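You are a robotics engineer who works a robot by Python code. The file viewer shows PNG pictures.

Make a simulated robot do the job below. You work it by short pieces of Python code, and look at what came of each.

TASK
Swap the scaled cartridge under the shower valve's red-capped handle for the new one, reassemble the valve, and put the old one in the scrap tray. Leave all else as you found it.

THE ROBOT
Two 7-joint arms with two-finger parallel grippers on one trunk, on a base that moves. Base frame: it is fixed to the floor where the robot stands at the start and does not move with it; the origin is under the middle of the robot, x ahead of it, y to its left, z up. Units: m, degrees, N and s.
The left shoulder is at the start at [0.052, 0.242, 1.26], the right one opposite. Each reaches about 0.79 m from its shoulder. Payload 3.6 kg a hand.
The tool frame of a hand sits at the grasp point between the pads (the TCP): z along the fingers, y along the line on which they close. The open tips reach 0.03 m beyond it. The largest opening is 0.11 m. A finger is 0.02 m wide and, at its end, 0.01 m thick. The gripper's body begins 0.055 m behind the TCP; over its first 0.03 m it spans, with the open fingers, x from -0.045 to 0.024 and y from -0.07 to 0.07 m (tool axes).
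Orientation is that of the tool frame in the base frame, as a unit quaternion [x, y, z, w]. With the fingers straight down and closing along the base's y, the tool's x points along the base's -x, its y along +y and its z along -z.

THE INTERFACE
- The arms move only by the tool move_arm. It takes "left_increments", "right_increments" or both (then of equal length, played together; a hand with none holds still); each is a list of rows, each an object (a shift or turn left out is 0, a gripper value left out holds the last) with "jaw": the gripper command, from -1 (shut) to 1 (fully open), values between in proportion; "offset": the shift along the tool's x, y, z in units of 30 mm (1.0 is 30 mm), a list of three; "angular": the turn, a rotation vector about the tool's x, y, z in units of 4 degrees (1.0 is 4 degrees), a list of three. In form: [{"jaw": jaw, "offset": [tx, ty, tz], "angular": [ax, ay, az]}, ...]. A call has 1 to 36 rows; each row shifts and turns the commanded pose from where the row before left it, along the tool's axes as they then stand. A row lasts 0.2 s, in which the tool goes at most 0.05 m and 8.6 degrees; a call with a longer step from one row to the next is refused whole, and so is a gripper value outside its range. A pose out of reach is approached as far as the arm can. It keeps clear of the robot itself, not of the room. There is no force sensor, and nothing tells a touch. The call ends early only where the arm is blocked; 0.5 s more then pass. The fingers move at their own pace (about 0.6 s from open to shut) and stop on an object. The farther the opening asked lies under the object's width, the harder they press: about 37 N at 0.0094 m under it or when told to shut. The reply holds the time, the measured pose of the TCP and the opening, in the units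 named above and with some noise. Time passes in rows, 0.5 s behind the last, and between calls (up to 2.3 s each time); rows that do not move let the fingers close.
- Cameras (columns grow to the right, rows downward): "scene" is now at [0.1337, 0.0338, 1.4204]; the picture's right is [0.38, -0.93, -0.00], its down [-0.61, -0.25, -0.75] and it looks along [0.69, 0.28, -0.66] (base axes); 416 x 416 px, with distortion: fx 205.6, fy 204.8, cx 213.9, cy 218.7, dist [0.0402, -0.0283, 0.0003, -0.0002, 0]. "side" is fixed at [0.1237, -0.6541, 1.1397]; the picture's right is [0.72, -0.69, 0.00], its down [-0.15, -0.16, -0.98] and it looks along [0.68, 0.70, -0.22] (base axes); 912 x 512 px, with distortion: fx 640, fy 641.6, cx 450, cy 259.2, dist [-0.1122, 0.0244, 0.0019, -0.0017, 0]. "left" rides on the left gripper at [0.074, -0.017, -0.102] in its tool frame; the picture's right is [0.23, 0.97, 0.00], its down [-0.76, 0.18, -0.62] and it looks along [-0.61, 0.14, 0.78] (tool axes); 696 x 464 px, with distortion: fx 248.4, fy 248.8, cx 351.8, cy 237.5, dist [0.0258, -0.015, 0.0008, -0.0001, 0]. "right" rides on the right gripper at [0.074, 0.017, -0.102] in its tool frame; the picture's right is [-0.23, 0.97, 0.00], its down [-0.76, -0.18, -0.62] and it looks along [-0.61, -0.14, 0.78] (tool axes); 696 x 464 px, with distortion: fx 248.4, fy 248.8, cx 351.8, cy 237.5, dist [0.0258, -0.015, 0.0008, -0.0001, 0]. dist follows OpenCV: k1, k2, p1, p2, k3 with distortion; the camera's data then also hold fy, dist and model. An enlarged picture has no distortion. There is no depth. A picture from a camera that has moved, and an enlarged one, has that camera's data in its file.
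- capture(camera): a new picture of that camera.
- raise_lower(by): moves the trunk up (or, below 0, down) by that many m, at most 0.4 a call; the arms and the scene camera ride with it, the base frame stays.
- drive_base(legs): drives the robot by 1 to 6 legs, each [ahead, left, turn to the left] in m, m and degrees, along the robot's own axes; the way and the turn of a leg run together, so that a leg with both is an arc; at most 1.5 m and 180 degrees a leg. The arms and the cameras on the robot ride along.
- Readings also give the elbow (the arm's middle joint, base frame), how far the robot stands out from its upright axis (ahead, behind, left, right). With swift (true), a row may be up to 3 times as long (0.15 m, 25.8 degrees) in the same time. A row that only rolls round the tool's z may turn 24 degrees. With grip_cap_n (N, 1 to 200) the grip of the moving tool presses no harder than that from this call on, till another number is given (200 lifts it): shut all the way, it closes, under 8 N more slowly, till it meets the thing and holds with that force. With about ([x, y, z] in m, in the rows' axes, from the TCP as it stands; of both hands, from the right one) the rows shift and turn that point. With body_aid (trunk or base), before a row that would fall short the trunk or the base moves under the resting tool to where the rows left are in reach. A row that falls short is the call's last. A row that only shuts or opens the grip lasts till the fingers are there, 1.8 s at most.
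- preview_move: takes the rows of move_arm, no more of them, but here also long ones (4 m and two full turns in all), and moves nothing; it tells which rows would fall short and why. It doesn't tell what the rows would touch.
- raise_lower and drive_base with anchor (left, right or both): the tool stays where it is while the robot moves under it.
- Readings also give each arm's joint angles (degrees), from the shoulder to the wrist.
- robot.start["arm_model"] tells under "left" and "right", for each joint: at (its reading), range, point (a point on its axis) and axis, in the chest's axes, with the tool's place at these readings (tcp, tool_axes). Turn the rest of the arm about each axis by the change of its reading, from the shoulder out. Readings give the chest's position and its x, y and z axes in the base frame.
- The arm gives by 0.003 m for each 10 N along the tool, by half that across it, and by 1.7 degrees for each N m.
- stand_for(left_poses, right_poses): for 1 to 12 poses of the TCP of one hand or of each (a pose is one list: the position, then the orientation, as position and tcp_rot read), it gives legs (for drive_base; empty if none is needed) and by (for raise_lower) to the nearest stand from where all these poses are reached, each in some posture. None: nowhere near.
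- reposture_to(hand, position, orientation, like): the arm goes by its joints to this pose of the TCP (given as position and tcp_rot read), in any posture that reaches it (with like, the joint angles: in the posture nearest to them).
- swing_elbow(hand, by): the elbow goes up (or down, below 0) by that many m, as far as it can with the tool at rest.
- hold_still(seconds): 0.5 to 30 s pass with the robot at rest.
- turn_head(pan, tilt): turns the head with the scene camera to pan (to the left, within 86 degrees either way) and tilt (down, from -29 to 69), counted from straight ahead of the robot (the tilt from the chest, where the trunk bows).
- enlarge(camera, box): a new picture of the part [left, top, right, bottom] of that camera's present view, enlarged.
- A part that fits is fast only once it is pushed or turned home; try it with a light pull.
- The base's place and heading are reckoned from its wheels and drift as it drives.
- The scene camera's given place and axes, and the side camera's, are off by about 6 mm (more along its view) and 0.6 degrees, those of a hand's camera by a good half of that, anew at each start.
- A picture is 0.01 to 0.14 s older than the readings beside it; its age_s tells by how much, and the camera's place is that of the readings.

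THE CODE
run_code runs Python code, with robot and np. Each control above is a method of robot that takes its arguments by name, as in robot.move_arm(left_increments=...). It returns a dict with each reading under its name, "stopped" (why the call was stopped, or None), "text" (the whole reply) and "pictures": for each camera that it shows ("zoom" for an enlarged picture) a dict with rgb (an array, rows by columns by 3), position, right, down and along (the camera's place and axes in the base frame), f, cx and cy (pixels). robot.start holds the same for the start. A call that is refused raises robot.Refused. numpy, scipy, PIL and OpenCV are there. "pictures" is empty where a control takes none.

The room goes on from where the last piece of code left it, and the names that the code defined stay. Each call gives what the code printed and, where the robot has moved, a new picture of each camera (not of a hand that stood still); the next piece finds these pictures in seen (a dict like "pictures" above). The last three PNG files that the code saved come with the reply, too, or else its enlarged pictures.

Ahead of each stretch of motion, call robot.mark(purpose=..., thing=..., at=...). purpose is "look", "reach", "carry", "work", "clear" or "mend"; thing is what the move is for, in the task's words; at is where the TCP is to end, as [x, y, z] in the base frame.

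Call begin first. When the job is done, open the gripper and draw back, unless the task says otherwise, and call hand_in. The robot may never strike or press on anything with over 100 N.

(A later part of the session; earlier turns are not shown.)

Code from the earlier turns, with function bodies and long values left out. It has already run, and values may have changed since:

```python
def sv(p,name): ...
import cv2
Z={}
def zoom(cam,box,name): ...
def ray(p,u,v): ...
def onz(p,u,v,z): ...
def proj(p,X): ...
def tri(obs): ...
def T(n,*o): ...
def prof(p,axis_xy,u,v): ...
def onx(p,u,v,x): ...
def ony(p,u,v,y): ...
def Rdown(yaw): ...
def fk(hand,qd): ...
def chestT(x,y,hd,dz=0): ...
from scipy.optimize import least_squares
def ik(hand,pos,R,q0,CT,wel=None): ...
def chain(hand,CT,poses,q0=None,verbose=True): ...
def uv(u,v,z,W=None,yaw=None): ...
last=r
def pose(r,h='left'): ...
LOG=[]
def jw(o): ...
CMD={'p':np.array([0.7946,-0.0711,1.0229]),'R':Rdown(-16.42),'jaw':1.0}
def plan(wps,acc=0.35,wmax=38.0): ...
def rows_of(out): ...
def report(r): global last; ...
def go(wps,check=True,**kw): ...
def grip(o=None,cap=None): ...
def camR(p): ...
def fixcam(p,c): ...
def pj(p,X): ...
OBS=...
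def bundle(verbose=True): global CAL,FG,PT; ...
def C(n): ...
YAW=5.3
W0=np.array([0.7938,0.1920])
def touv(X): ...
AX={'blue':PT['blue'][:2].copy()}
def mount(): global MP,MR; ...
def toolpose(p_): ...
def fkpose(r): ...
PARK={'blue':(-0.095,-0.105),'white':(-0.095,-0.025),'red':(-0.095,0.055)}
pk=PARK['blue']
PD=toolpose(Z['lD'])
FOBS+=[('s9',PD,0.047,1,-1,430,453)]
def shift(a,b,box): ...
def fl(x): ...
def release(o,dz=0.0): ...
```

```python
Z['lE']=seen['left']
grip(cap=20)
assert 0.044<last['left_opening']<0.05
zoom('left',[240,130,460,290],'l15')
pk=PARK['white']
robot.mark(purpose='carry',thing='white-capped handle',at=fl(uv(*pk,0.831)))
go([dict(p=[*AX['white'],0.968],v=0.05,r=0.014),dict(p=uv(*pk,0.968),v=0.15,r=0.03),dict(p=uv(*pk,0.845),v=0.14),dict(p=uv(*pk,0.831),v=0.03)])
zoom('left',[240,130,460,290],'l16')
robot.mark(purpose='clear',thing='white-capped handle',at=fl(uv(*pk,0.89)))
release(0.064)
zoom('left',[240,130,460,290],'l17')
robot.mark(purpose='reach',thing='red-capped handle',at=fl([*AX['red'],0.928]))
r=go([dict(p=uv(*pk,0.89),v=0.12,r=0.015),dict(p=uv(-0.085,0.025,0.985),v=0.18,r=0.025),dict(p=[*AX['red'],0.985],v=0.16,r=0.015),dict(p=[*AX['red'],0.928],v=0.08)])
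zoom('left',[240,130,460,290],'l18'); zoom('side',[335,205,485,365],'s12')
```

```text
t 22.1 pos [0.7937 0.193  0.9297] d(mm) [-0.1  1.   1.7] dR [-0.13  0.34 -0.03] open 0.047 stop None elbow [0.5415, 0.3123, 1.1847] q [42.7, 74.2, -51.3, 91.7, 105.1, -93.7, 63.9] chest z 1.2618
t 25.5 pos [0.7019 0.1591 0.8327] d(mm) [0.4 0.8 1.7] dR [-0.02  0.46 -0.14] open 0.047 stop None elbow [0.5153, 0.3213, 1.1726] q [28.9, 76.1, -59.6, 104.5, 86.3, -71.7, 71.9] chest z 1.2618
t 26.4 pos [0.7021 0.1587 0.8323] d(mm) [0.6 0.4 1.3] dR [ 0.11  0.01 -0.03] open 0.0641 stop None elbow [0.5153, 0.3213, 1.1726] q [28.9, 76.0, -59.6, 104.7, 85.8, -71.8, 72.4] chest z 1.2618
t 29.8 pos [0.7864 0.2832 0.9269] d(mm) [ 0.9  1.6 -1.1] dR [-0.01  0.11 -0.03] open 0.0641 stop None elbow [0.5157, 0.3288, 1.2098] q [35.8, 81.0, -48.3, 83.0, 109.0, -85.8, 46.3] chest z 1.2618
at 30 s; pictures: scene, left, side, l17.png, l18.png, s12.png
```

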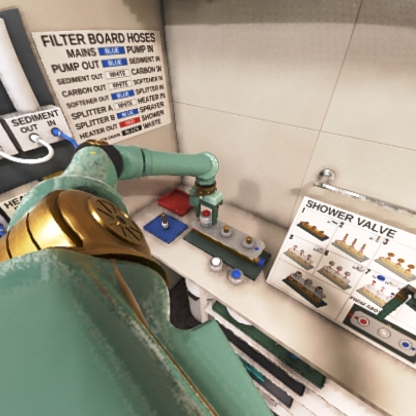

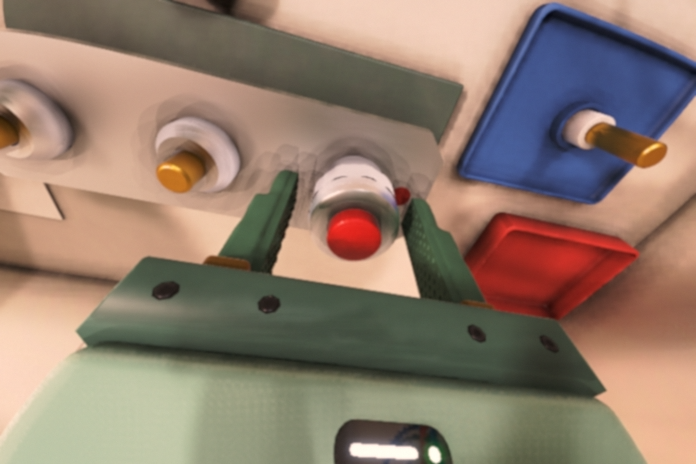

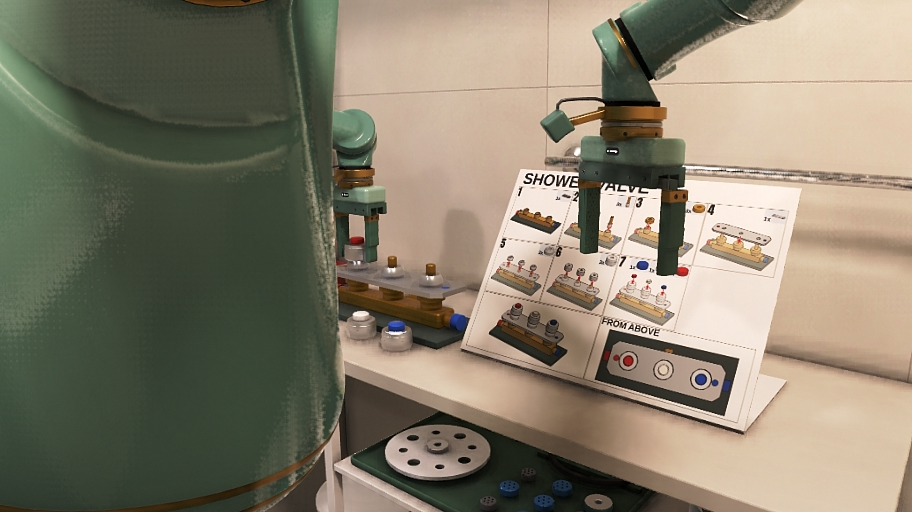

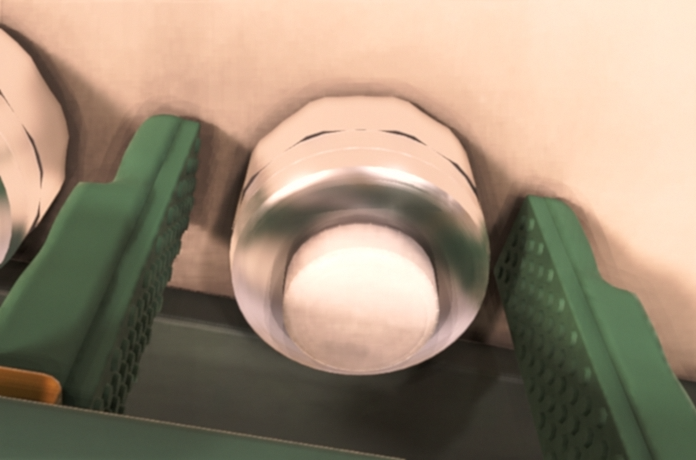

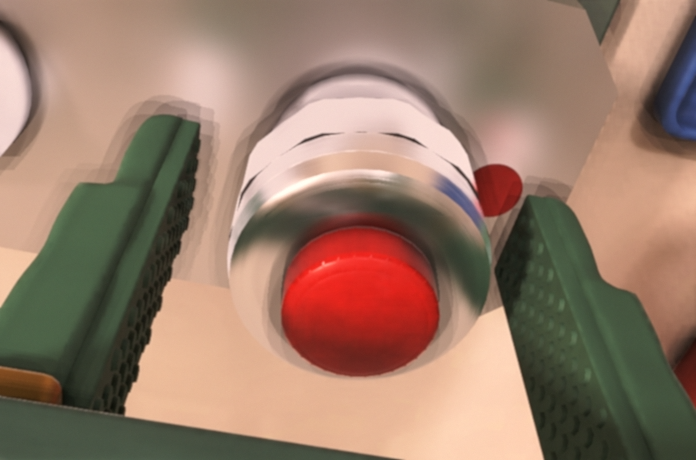

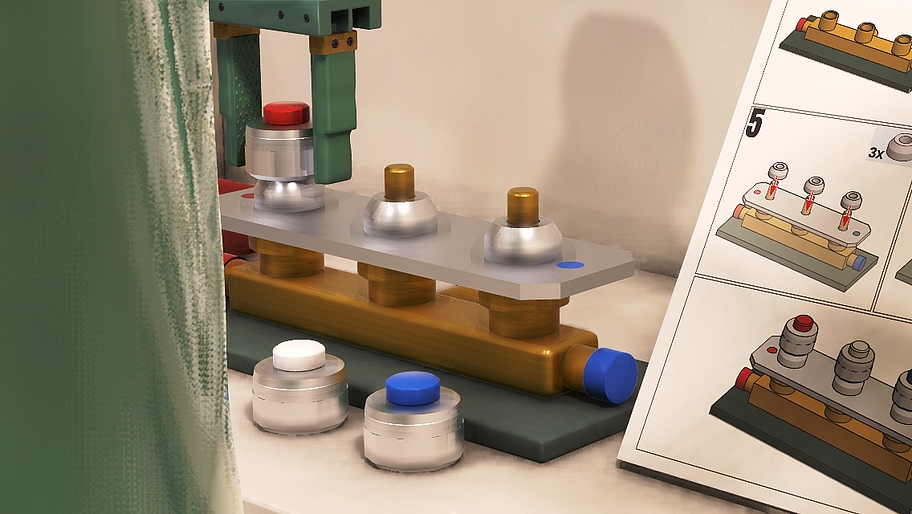

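```python
Z['lF']=seen['left']
zoom('left',[530,70,696,200],'l19')
grip(cap=20)
assert 0.044<last['left_opening']<0.05
zoom('left',[240,130,460,290],'l20')
pk=PARK['red']
robot.mark(purpose='carry',thing='red-capped handle',at=fl(uv(*pk,0.831)))
go([dict(p=[*AX['red'],0.968],v=0.05,r=0.014),dict(p=uv(*pk,0.968),v=0.15,r=0.03),dict(p=uv(*pk,0.845),v=0.14),dict(p=uv(*pk,0.831),v=0.03)])
robot.mark(purpose='clear',thing='red-capped handle',at=fl(uv(*pk,0.89)))
release(0.064)
zoom('left',[240,130,460,290],'l21')
robot.mark(purpose='reach',thing='sleeve on the red side',at=fl([*AX['red'],0.910]))
r=go([dict(p=uv(*pk,0.89),v=0.12,r=0.015),dict(p=uv(-0.09,0.065,0.96),v=0.18,r=0.025),dict(p=[*AX['red'],0.96],o=0.056,v=0.16,r=0.015),dict(p=[*AX['red'],0.911],v=0.07)])
zoom('left',[240,110,460,270],'l22'); zoom('side',[320,225,440,305],'s13')
```

```text
t 31.1 pos [0.7867 0.2834 0.9271] d(mm) [ 1.2  1.8 -0.9] dR [-0.12  0.11  0.09] open 0.0472 stop None elbow [0.5155, 0.3304, 1.2067] q [35.7, 81.1, -48.2, 82.9, 109.3, -85.5, 46.0] chest z 1.2618
t 34.7 pos [0.6942 0.2391 0.8316] d(mm) [0.1 1.1 0.6] dR [-0.23  0.1  -0.03] open 0.0472 stop None elbow [0.5006, 0.3377, 1.2084] q [24.1, 84.2, -60.2, 98.6, 91.6, -59.2, 55.2] chest z 1.2618
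t 35.4 pos [0.6941 0.2386 0.8313] d(mm) [-0.   0.6  0.3] dR [-0.23  0.1   0.09] open 0.064 stop None elbow [0.5006, 0.3377, 1.2084] q [24.0, 84.2, -60.2, 98.6, 91.6, -59.1, 55.1] chest z 1.2618
t 38.6 pos [0.7852 0.2849 0.9121] d(mm) [-0.3  3.3  1.1] dR [-0.11 -0.01 -0.26] open 0.0566 stop None elbow [0.5151, 0.3285, 1.2032] q [34.9, 80.8, -49.2, 82.4, 108.1, -82.9, 44.7] chest z 1.2578
at 39 s; pictures: scene, left, side, l21.png, l22.png, s13.png
```

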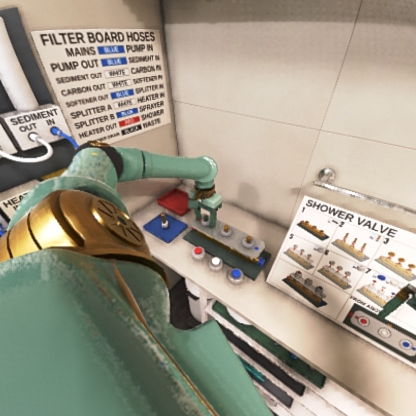

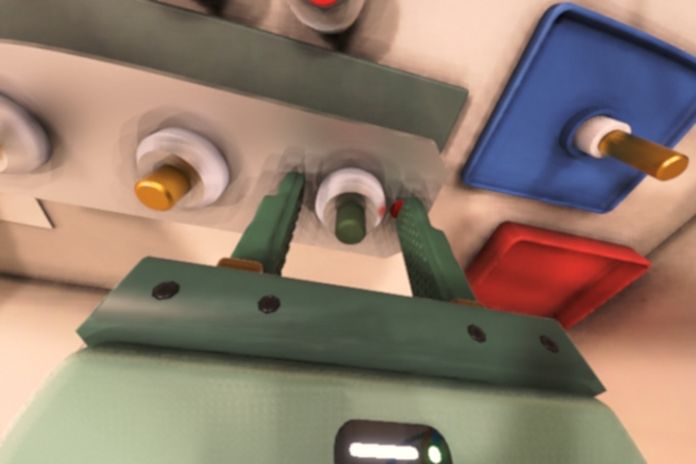

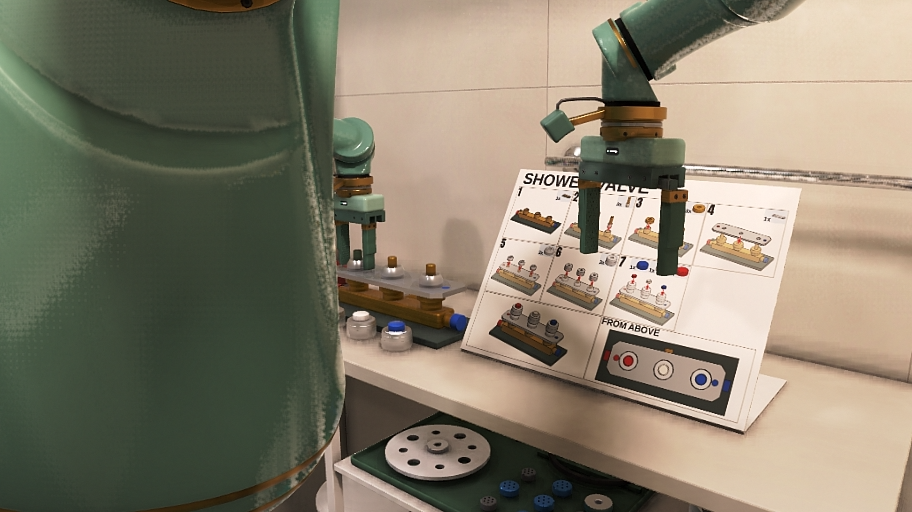

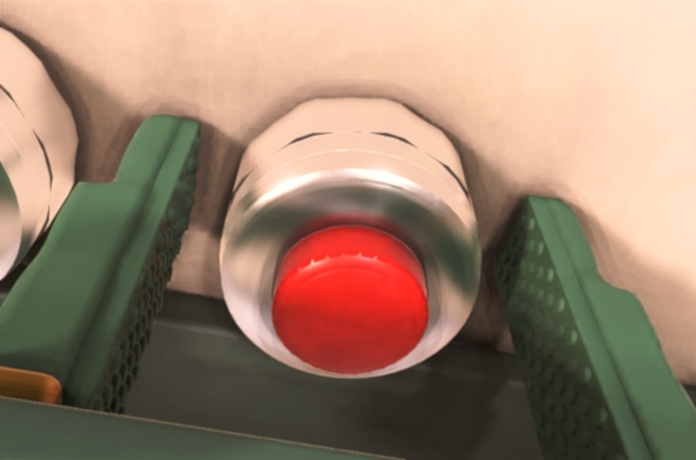

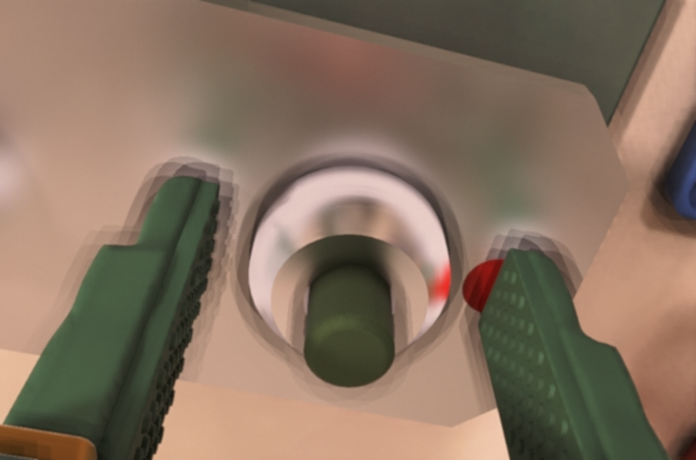

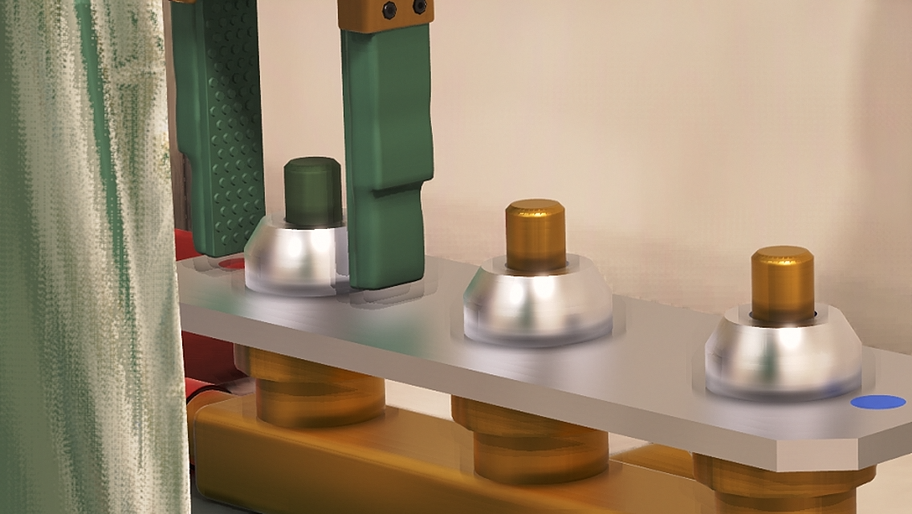

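```python
Z['lG']=seen['left']
zoom('left',[240,110,460,270],'l23')
print(shift('l22','l23',(260,170,440,390)))
for k in ('l14','l15','l16','l17','l18','l20','l21','l22','lG','l23'): print(k,toolpose(Z[k])[0].round(4))
print(CMD['p'],last['text'])
```

```text
(array([-0.,  0.], dtype=float32), 1.0)
l14 [0.7933 0.193  0.9289]
l15 [0.793  0.1927 0.9297]
l16 [0.7005 0.159  0.8325]
l17 [0.7005 0.1591 0.8329]
l18 [0.7861 0.2805 0.9268]
l20 [0.7857 0.2819 0.9267]
l21 [0.6926 0.2384 0.8317]
l22 [0.783  0.2832 0.9125]
lG [0.783  0.2832 0.9125]
l23 [0.783  0.2832 0.9125]
[0.7855 0.2816 0.911 ] time_s: 38.6
left_position: [0.7852, 0.2849, 0.9121]
left_tcp_rot: [-0.044, 0.999, -0.001, 0.0]
left_opening: 0.0566
left_joint angles: [34.9, 80.8, -49.2, 82.4, 108.1, -82.9, 44.7]
left_elbow: [0.5151, 0.3285, 1.2032]
right_position: [0.7152, -0.3063, 1.0246]
right_tcp_rot: [0.142, 0.99, -0.001, 0.0]
right_opening: 0.1099
right_joint angles: [98.1, 10.2, -101.8, 84.1, -114.4, 94.7, -135.3]
right_elbow: [0.5334, -0.5258, 1.2664]
left joints allow a turn about the tool's z of: [210.0, -120.0]
trunk travel left (down, up): [-0.375, 0.388]
robot x, y, heading: [0.2581, -0.1646, -16.4]
stands out: [0.534, 0.325, 0.639, 0.334]
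chest position: [0.2927, -0.1735, 1.2578]
chest axes: [[0.9551, -0.2818, -0.0913], [0.2829, 0.9591, -0.0002], [0.0877, -0.0256, 0.9958]]
head pan, tilt: [58.0, 42.1]
at 39 s; pictures: l23.png
```

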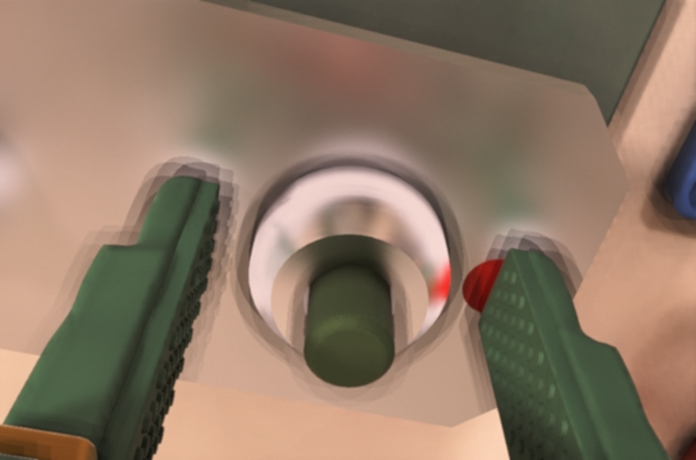

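```python
MS=[(robot.start['pictures']['left'],pose(robot.start))]
rt={r['time_s']:r for _,_,r in LOG}; ts=sorted(rt); print(ts)
for k,t in zip(['l5','l8','l9','l10','l11','l12','l13','l14','l15','l16','l17','l18','l20',None,'l21','l22'],ts):
    if k: MS.append((Z[k],pose(rt[t])))
mount()
def TC(n):
    p=dict(Z[n] if isinstance(n,str) else n); M=MR.as_matrix(); p['position']=MP.copy(); p['right'],p['down'],p['along']=M.T
    return fixcam(p,CAL[0])
def circ(cam,pts,z,r=None):
    X=np.array([onz(cam,u,v,z)[:2] for u,v in pts])
    if r is None:
        s=least_squares(lambda c:np.linalg.norm(X-c[:2],axis=1)-c[2],[*X.mean(0),0.01]); return (s.x*1000).round(2)
    s=least_squares(lambda c:np.linalg.norm(X-c,axis=1)-r,X.mean(0)); return (s.x*1000).round(2)
print('cap held',(onz(TC('l9'),358.5,315,-0.0073)*1000).round(2))
for k,o,pts in [('l8',0.0656,[(196,122),(531,195),(498,270)]),('l22',0.0566,[(219,183),(508,249),(479,323)]),('f1',0.11,[(381,119),(381,331)]),('f2',0.11,[(245,68),(150,235)])]:
    print(k,o,[(onz(TC(k),u,v,0.03)[:2]*1000).round(1) for u,v in pts])
print('sleeve',circ(TC('l22'),[(249,262),(275,200),(350,167),(420,195),(451,268)],0.9115-0.8786))
print('stem',circ(TC('l22'),[(304,345),(318,374),(349,387),(382,373),(395,345)],0.9115-0.9095))
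```

```text
[7.9, 9.5, 10.8, 12.3, 15.7, 16.6, 17.3, 20.7, 22.1, 25.5, 26.4, 29.8, 31.1, 34.7, 35.4, 38.6]
[ 0.0742 -0.0172 -0.1017] [0.63 0.98 0.69]
cap held [ 1.2  -0.29 -7.3 ]
l8 0.0656 [array([ 10.5, -34.5]), array([10.3, 33.8]), array([-9.1, 33.9])]
l22 0.0566 [array([ 10.8, -30. ]), array([10., 29.]), array([-9. , 29.5])]
f1 0.11 [array([ 10.7, -56.9]), array([ -9.5, -57.1])]
f2 0.11 [array([10.5, 56.4]), array([-9.4, 56.3])]
sleeve [-2.75 -1.08 21.37]
stem [-1.9  -1.18  8.08]
at 39 s; pictures: none, as the robot has not moved
```

```python
def nudge_grip(d,cap=20,o=None):
    d=np.array(d,float); j=-1.0 if o is None else jw(o)
    r=robot.move_arm(left_increments=[{'offset':[float(x) for x in CMD['R'].inv().apply(d)/0.03]},{'jaw':j}],grip_cap_n=cap)
    CMD['p']=CMD['p']+d; CMD['jaw']=j; report(r); return r
nudge_grip([0.0015,-0.0008,-0.0012])
assert 0.036<last['left_opening']<0.042
zoom('left',[240,110,460,270],'l24')
SP={'red':(-0.138,0.095),'white':(-0.138,0.015),'blue':(-0.138,-0.065)}
pk=SP['red']; p0=CMD['p'].copy()
robot.mark(purpose='carry',thing='sleeve on the red side',at=fl(uv(*pk,0.8315)))
go([dict(p=[p0[0],p0[1],0.962],v=0.05,r=0.012),dict(p=uv(*pk,0.95),v=0.15,r=0.03),dict(p=uv(*pk,0.845),v=0.14),dict(p=uv(*pk,0.8315),v=0.03)])
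zoom('left',[240,110,460,270],'l25')
```

```text
t 40.2 pos [0.7863 0.2827 0.9099] d(mm) [-0.7  1.9  0.1] dR [-0.11 -0.01 -0.14] open 0.039 stop None elbow [0.5209, 0.3275, 1.2026] q [35.3, 80.1, -49.1, 81.6, 108.1, -83.5, 44.7] chest z 1.2578
t 44.1 pos [0.6468 0.2742 0.8338] d(mm) [-0.8  0.4  2.3] dR [-0.11 -0.01 -0.14] open 0.039 stop None elbow [0.4803, 0.3465, 1.2505] q [25.9, 92.0, -72.2, 102.4, 90.1, -46.2, 49.9] chest z 1.2619
at 44 s; pictures: scene, left, side, l24.png, l25.png
```

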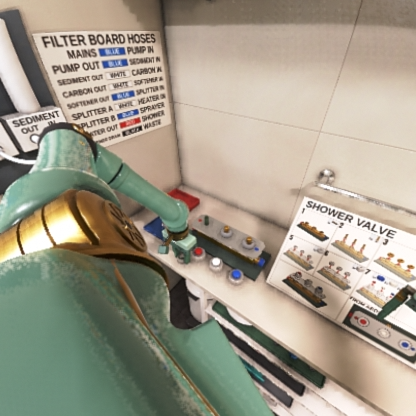

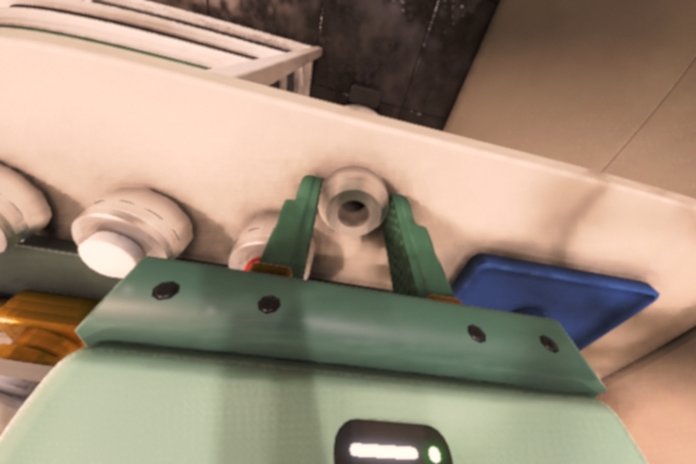

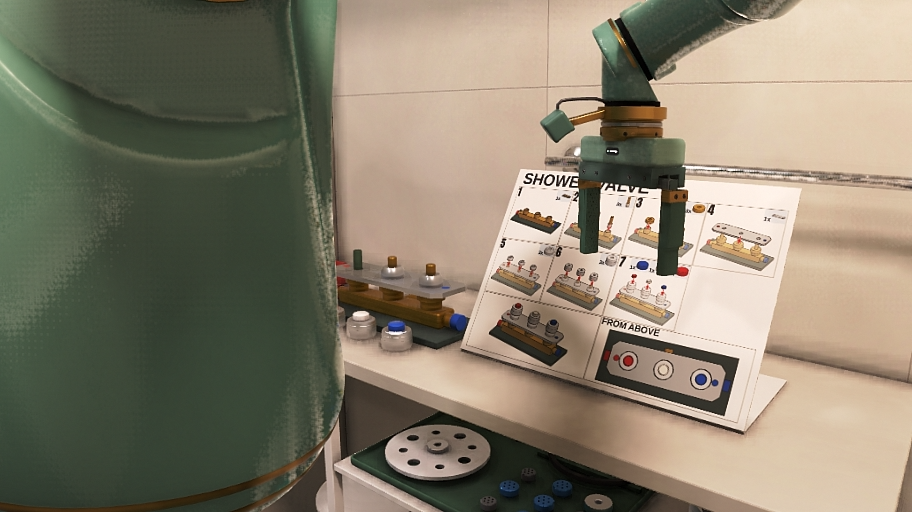

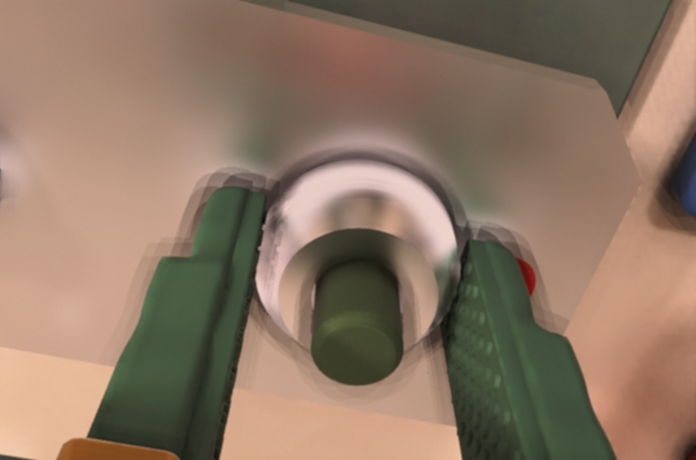

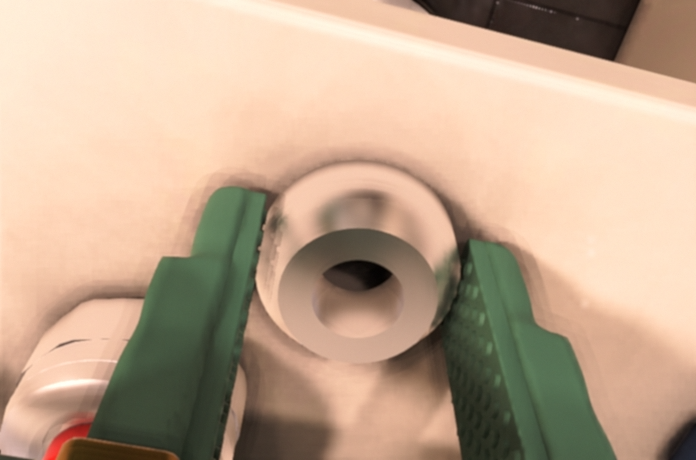

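```python
print(toolpose(Z['l24'])[0].round(4),toolpose(Z['l25'])[0].round(4),shift('l24','l25',(270,225,445,260)))
robot.mark(purpose='clear',thing='sleeve on the red side',at=fl(uv(*pk,0.885)))
release(0.056,-0.001)
zoom('left',[240,110,460,270],'l26')
robot.mark(purpose='reach',thing='middle sleeve',at=fl([*AX['white'],0.910]))
r=go([dict(p=uv(*pk,0.89),v=0.12,r=0.015),dict(p=uv(-0.09,0.05,0.96),v=0.18,r=0.025),dict(p=[*AX['white'],0.96],v=0.16,r=0.015),dict(p=[*AX['white'],0.910],v=0.07)])
zoom('left',[240,110,460,270],'l27'); zoom('side',[320,225,440,305],'s14')
print(toolpose(Z['l26'])[0].round(4),toolpose(Z['l27'])[0].round(4))
```

```text
[0.7876 0.2832 0.9101] [0.6481 0.2726 0.8328] (array([-0.65,  0.2 ], dtype=float32), 0.955)
t 44.8 pos [0.6473 0.2745 0.8323] d(mm) [-0.3  0.7  1.8] dR [-0.11 -0.01 -0.14] open 0.0557 stop None elbow [0.4785, 0.3478, 1.2489] q [25.8, 91.9, -72.2, 102.3, 90.0, -46.0, 49.8] chest z 1.2619
t 48.2 pos [0.7923 0.193  0.9104] d(mm) [-1.5  1.   0.4] dR [-0.13  0.22 -0.26] open 0.0557 stop None elbow [0.5393, 0.3093, 1.1799] q [40.8, 73.2, -51.5, 90.6, 102.8, -90.5, 62.4] chest z 1.2594
[0.6481 0.2734 0.8321] [0.793  0.1921 0.9103]
at 48 s; pictures: scene, left, side, l26.png, l27.png, s14.png
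```

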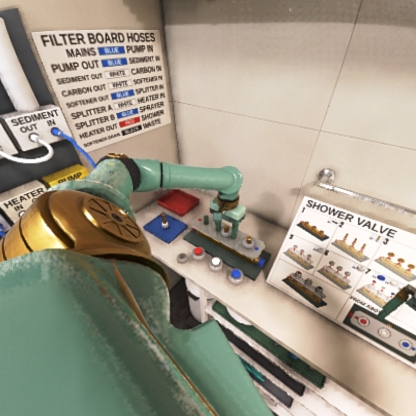

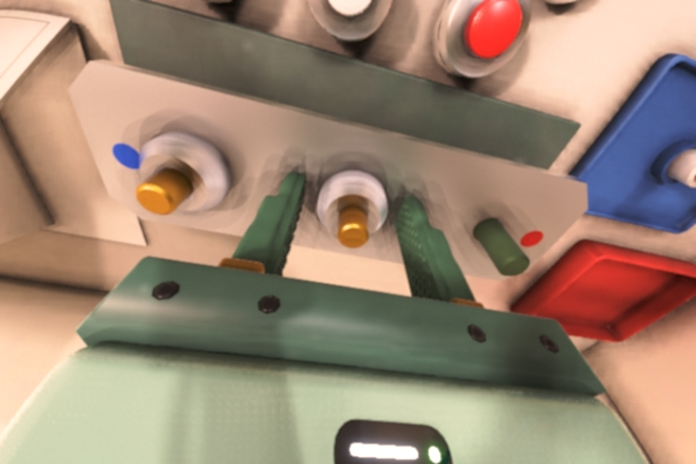

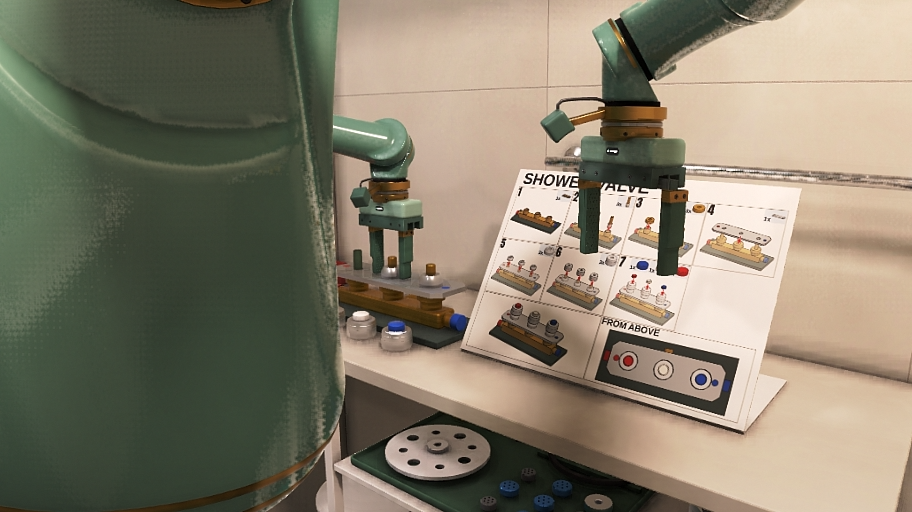

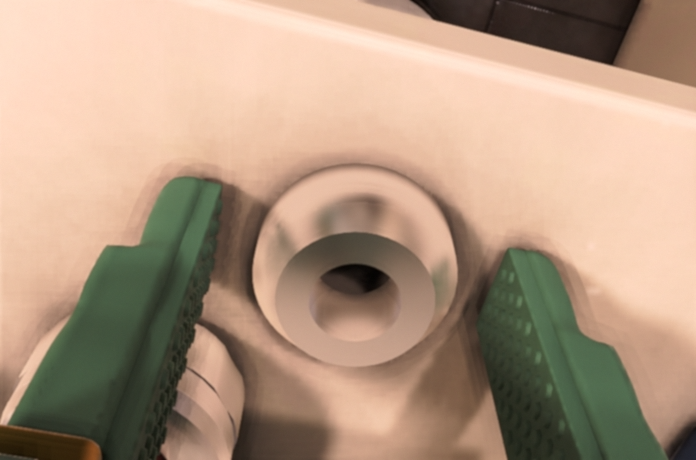

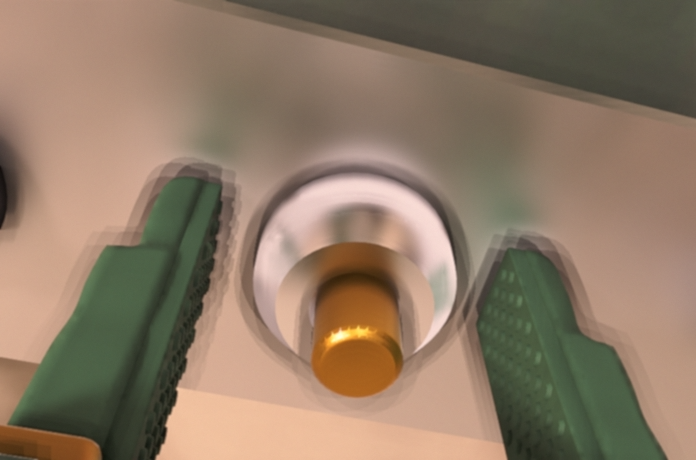

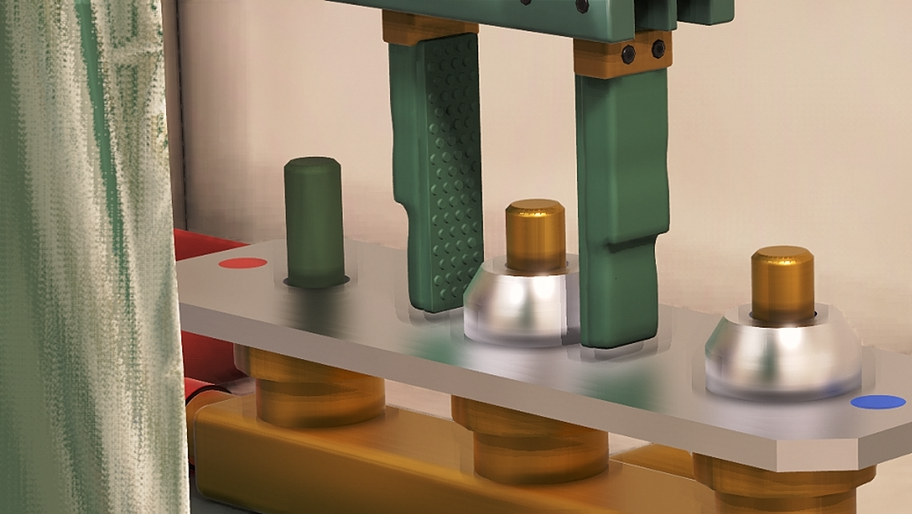

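```python
nudge_grip([0.002,0,-0.0005])
assert 0.036<last['left_opening']<0.042
zoom('left',[240,110,460,270],'l28')
pk=SP['white']; p0=CMD['p'].copy()
robot.mark(purpose='carry',thing='middle sleeve',at=fl(uv(*pk,0.8315)))
go([dict(p=[p0[0],p0[1],0.962],v=0.05,r=0.012),dict(p=uv(*pk,0.95),v=0.15,r=0.03),dict(p=uv(*pk,0.845),v=0.14),dict(p=uv(*pk,0.8315),v=0.03)])
robot.mark(purpose='clear',thing='middle sleeve',at=fl(uv(*pk,0.885)))
release(0.056)
zoom('left',[240,110,460,270],'l29')
robot.mark(purpose='reach',thing='sleeve on the blue side',at=fl([*AX['blue'],0.910]))
a=AX['blue']+[0.001,0]
r=go([dict(p=uv(*pk,0.89),v=0.12,r=0.015),dict(p=uv(-0.09,-0.035,0.96),v=0.18,r=0.025),dict(p=[*a,0.96],v=0.16,r=0.015),dict(p=[*a,0.9095],v=0.07)])
zoom('left',[240,110,460,270],'l30'); zoom('side',[335,235,485,365],'s15')
print(toolpose(Z['l29'])[0].round(4),toolpose(Z['l30'])[0].round(4))
```

```text
t 49.6 pos [0.7951 0.1926 0.9115] d(mm) [-0.7  0.6  2. ] dR [ 0.12 -0.11 -0.26] open 0.0391 stop None elbow [0.5391, 0.3105, 1.1769] q [41.1, 72.9, -51.5, 90.4, 102.4, -90.8, 62.6] chest z 1.2594
t 53.6 pos [0.6539 0.1947 0.833 ] d(mm) [-1.1  0.5  1.5] dR [-0.11 -0.12 -0.14] open 0.0391 stop None elbow [0.4934, 0.3389, 1.2182] q [25.1, 85.8, -65.3, 111.0, 81.4, -58.8, 70.3] chest z 1.2594
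t 54.1 pos [0.6543 0.1948 0.8335] d(mm) [-0.7  0.6  2. ] dR [-0.11 -0.01 -0.14] open 0.0559 stop None elbow [0.4934, 0.3389, 1.2182] q [25.2, 85.8, -65.3, 111.0, 81.6, -58.9, 70.2] chest z 1.2594
t 57.5 pos [0.8019 0.1042 0.9098] d(mm) [-1.5  1.4  0.3] dR [-0.01  0.11 -0.14] open 0.0559 stop None elbow [0.5696, 0.2734, 1.1467] q [46.1, 62.4, -53.1, 93.4, 99.8, -100.0, 77.6] chest z 1.2597
[0.6557 0.1938 0.8332] [0.802  0.102  0.9096]
at 58 s; pictures: scene, left, side, l29.png, l30.png, s15.png
```

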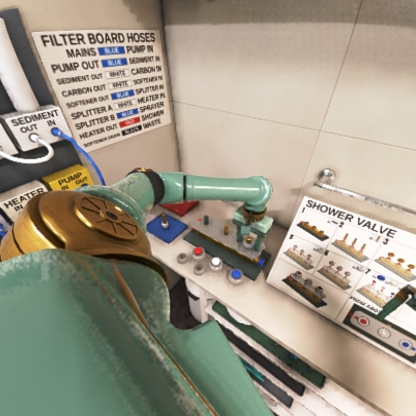

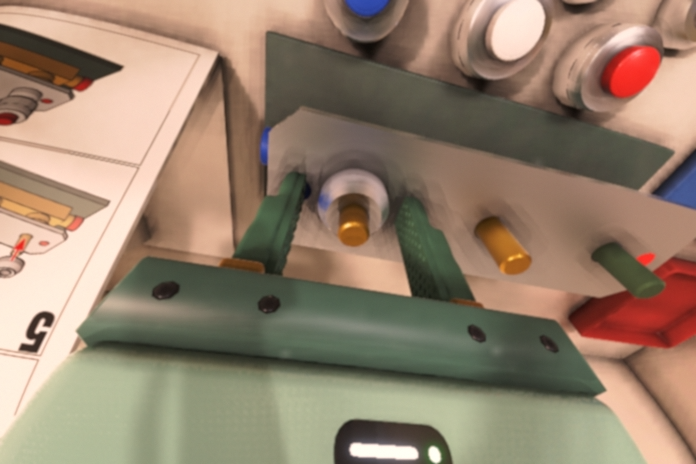

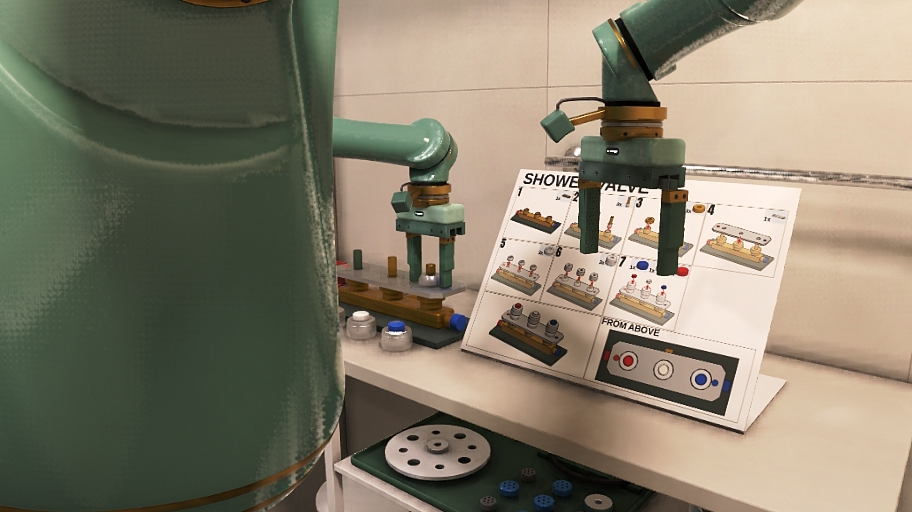

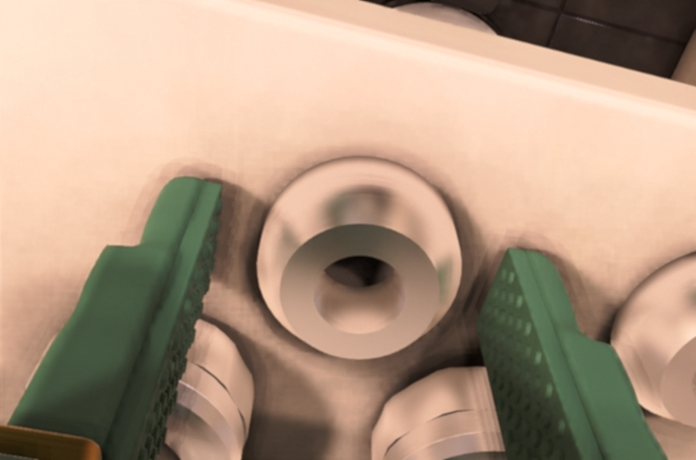

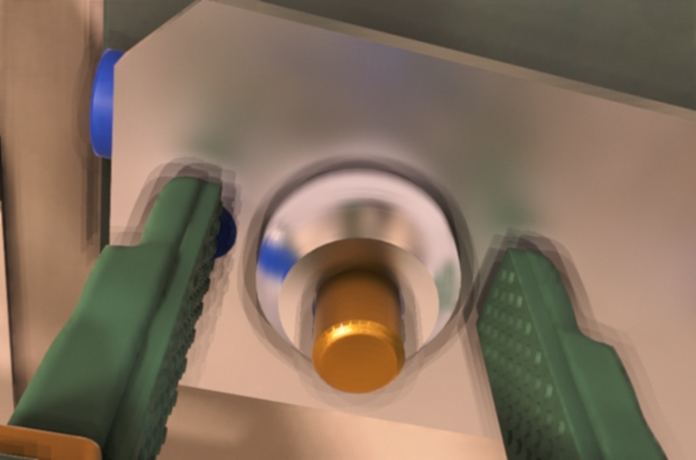

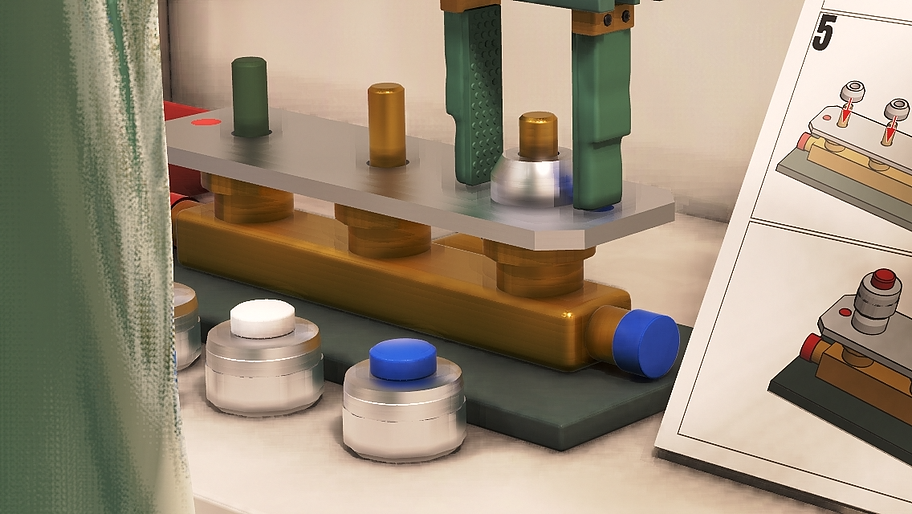

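```python
Z['lH']=seen['left']
nudge_grip([0.0015,0,0])
assert 0.036<last['left_opening']<0.042
zoom('left',[240,110,460,270],'l31')
pk=SP['blue']; p0=CMD['p'].copy()
robot.mark(purpose='carry',thing='sleeve on the blue side',at=fl(uv(*pk,0.8315)))
go([dict(p=[p0[0],p0[1],0.962],v=0.05,r=0.012),dict(p=uv(*pk,0.95),v=0.15,r=0.03),dict(p=uv(*pk,0.845),v=0.14),dict(p=uv(*pk,0.8315),v=0.03)])
robot.mark(purpose='clear',thing='sleeve on the blue side',at=fl(uv(*pk,0.885)))
release(0.056)
zoom('left',[240,110,460,270],'l32')
robot.mark(purpose='reach',thing='cover plate',at=fl([*W0,0.900]))
r=go([dict(p=uv(*pk,0.89),v=0.12,r=0.015),dict(p=uv(-0.11,-0.05,0.965),yaw=YAW-30,o=0.075,v=0.18,r=0.025),dict(p=[*W0,0.965],yaw=YAW-90,o=0.106,v=0.16,r=0.015),dict(p=[*W0,0.918],v=0.07)])
zoom('left',[180,60,520,290],'l33'); zoom('side',[320,215,480,325],'s16')
```

```text
t 58.8 pos [0.8041 0.1043 0.9099] d(mm) [-0.8  1.5  0.4] dR [-0.02  0.34 -0.26] open 0.0389 stop None elbow [0.5721, 0.2695, 1.1447] q [46.4, 62.2, -53.1, 92.9, 100.0, -100.3, 77.3] chest z 1.2597
t 62.7 pos [0.6615 0.1142 0.8336] d(mm) [-0.9 -0.3  2.1] dR [-0.01  0.23 -0.26] open 0.0389 stop None elbow [0.5141, 0.3178, 1.1667] q [27.6, 74.8, -61.6, 114.8, 79.4, -74.9, 85.7] chest z 1.2597
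t 63.3 pos [0.661  0.1147 0.8313] d(mm) [-1.4  0.2 -0.2] dR [-0.01  0.23 -0.26] open 0.0561 stop None elbow [0.5141, 0.3178, 1.1667] q [27.5, 74.9, -61.6, 114.7, 79.3, -74.7, 85.5] chest z 1.2597
t 67.7 pos [0.793  0.1937 0.9198] d(mm) [-0.8  1.7  1.8] dR [ 0.08  0.08 -0.03] open 0.1064 stop None elbow [0.5372, 0.3081, 1.1784] q [38.8, 73.1, -47.4, 91.3, 103.2, -93.4, -26.4] chest z 1.2597
at 68 s; pictures: scene, left, side, l32.png, l33.png, s16.png
```

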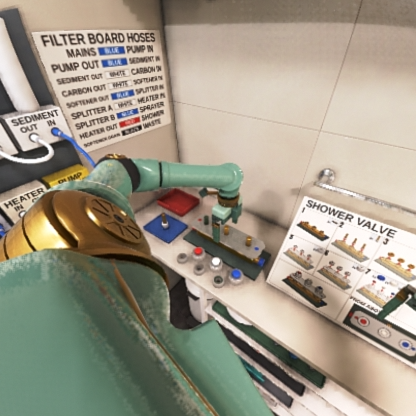

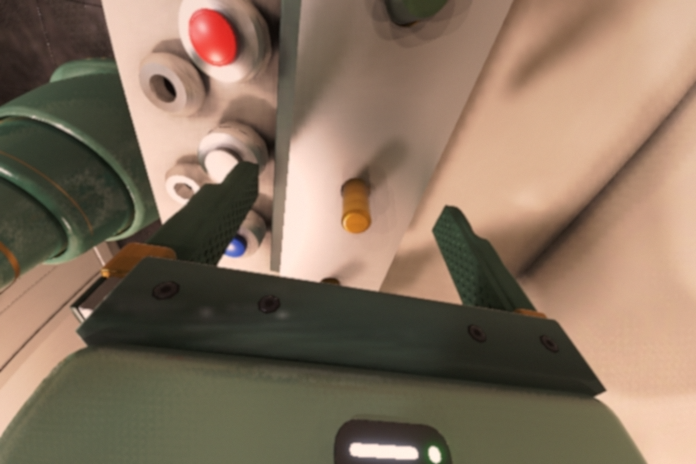

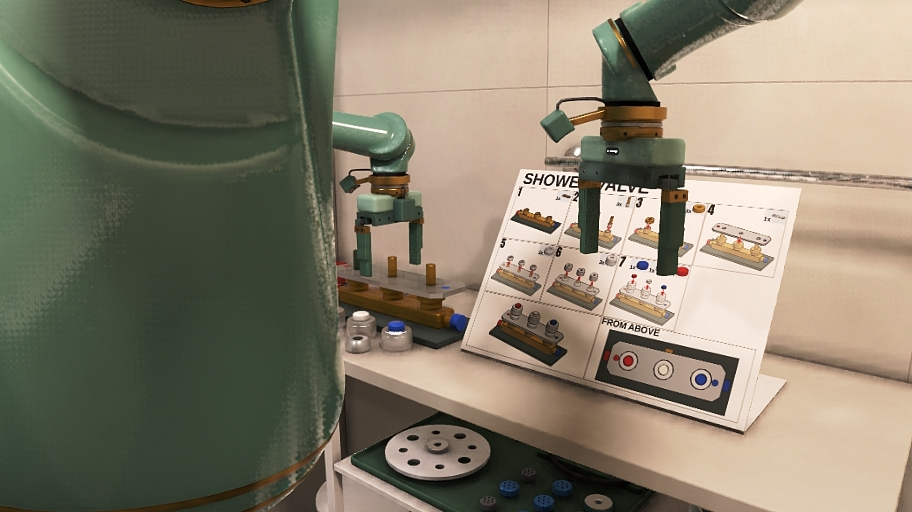

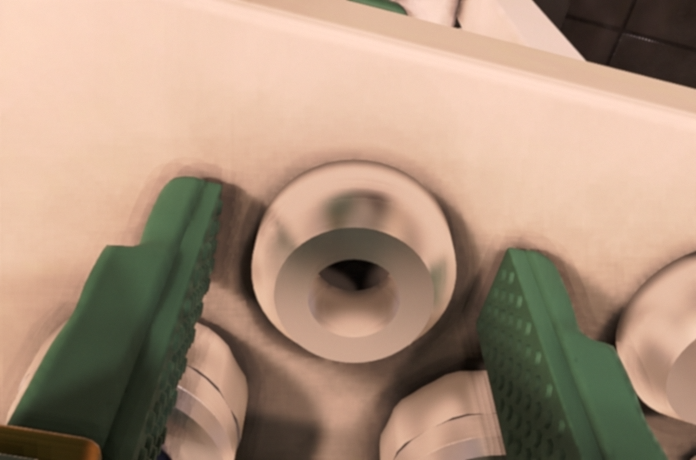

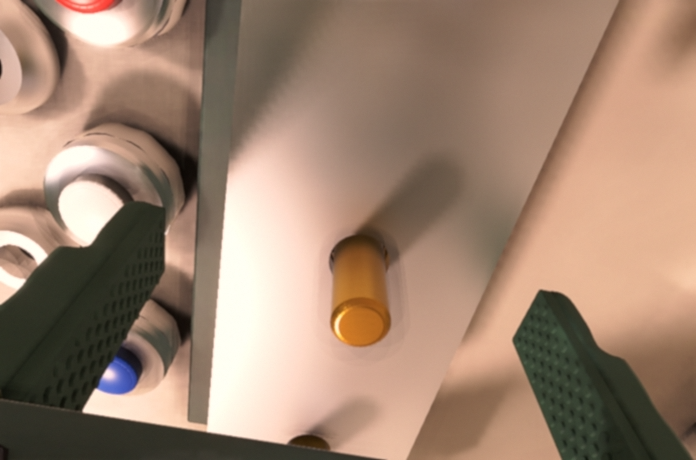

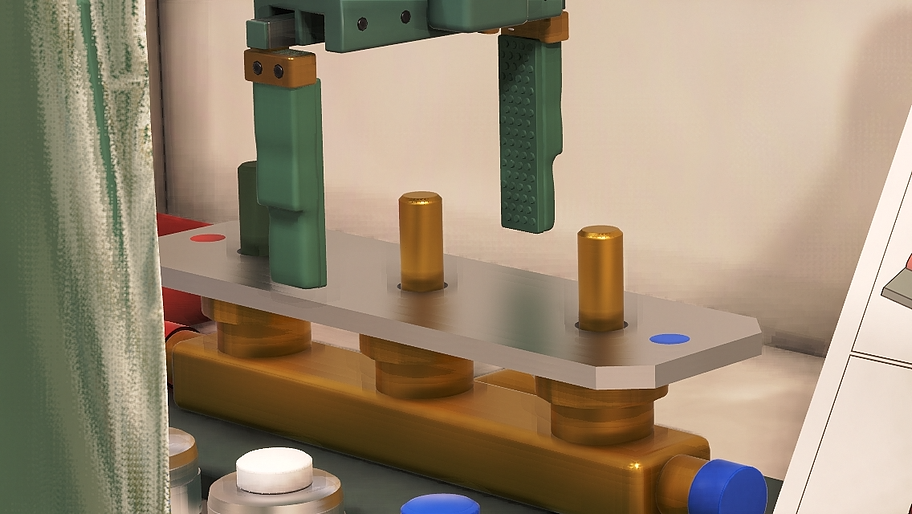

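```python
def edgepts(n,p0,p1,k=25,w=6):
    """subpixel edge points along a segment"""
    from scipy.ndimage import map_coordinates,gaussian_filter
    I=np.asarray(Z[n]['rgb']).astype(float); I=np.stack([gaussian_filter(I[...,c],1.0) for c in range(3)],-1)
    p0=np.array(p0,float);p1=np.array(p1,float); t=(p1-p0)/np.linalg.norm(p1-p0); nn=np.array([-t[1],t[0]]); s=np.arange(-w,w+.01,0.25); out=[]
    for f in np.linspace(0,1,k):
        c=p0+(p1-p0)*f; P=c+s[:,None]*nn
        v=np.stack([map_coordinates(I[...,ch],[P[:,1],P[:,0]],order=1,mode='nearest') for ch in range(3)],1)
        g=np.linalg.norm(np.gradient(v,axis=0),axis=1); g=np.maximum(g-0.6*g.max(),0); out.append(c+nn*(s@g/max(g.sum(),1e-9)))
    return np.array(out)
def lineT(n,p0,p1,z):
    X=np.array([onz(TC(n),u,v,z)[:2] for u,v in edgepts(n,p0,p1)]); a,b=np.polyfit(X[:,0],X[:,1],1)
    return round(float(np.degrees(np.arctan(a))),2),round(float(b*1000),2),round(float(np.std(X[:,1]-a*X[:,0]-b)*1000),2)
print(toolpose(Z['l33'])[0].round(4))
print(lineT('l33',(240,8),(208,418),0.042),lineT('l33',(615,8),(410,452),0.042))
print('stem',circ(TC('l33'),[(331,322),(340,340),(360,347),(382,339),(391,322)],0.919-0.9095))
print('hole',circ(TC('l33'),[(330,260),(338,240),(358,231),(380,240),(388,258)],0.042))
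```

```text
[0.7935 0.1944 0.9197]
(0.37, -41.48, 0.25) (-0.31, 43.76, 0.59)
stem [-0.11  1.56  7.94]
hole [1.47 0.85 9.08]
at 68 s; pictures: none, as the robot has not moved
```

```python
a=uv(0.0014,-0.0005,0)[:2]; AX['plate']=a
go([dict(p=[*a,0.8985],v=0.05)])
zoom('left',[180,60,520,290],'l34')
grip(cap=40)
assert 0.08<last['left_opening']<0.088
zoom('left',[180,60,520,290],'l35'); zoom('side',[320,215,480,325],'s17')
PP=(-0.12,-0.29)
robot.mark(purpose='carry',thing='cover plate',at=fl(uv(*PP,0.830)))
go([dict(p=[*a,0.952],v=0.035)])
zoom('left',[180,60,520,290],'l36'); zoom('side',[320,215,480,325],'s18')
for k in ('l34','l35','l36'): print(toolpose(Z[k])[0].round(4))
```

```text
t 68.8 pos [0.7944 0.1921 0.9   ] d(mm) [-0.8  0.5  1.5] dR [0.08 0.08 0.05] open 0.1064 stop None elbow [0.5397, 0.3086, 1.1683] q [37.4, 71.3, -47.8, 89.1, 100.8, -90.9, -28.1] chest z 1.2597
t 69.7 pos [0.7948 0.192  0.9003] d(mm) [-0.4  0.4  1.8] dR [0.08 0.08 0.05] open 0.0835 stop None elbow [0.5397, 0.3086, 1.1683] q [37.5, 71.2, -47.8, 89.0, 100.8, -91.0, -28.0] chest z 1.2597
t 72.0 pos [0.7955 0.1929 0.9535] d(mm) [0.3 1.3 1.5] dR [0.08 0.08 0.05] open 0.0835 stop None elbow [0.5361, 0.3141, 1.1897] q [41.8, 75.1, -46.5, 93.9, 107.5, -98.7, -23.3] chest z 1.2597
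[0.7941 0.1927 0.8984]
[0.7946 0.1926 0.8987]
[0.7959 0.1916 0.9531]
at 72 s; pictures: scene, left, side, s17.png, l36.png, s18.png
```

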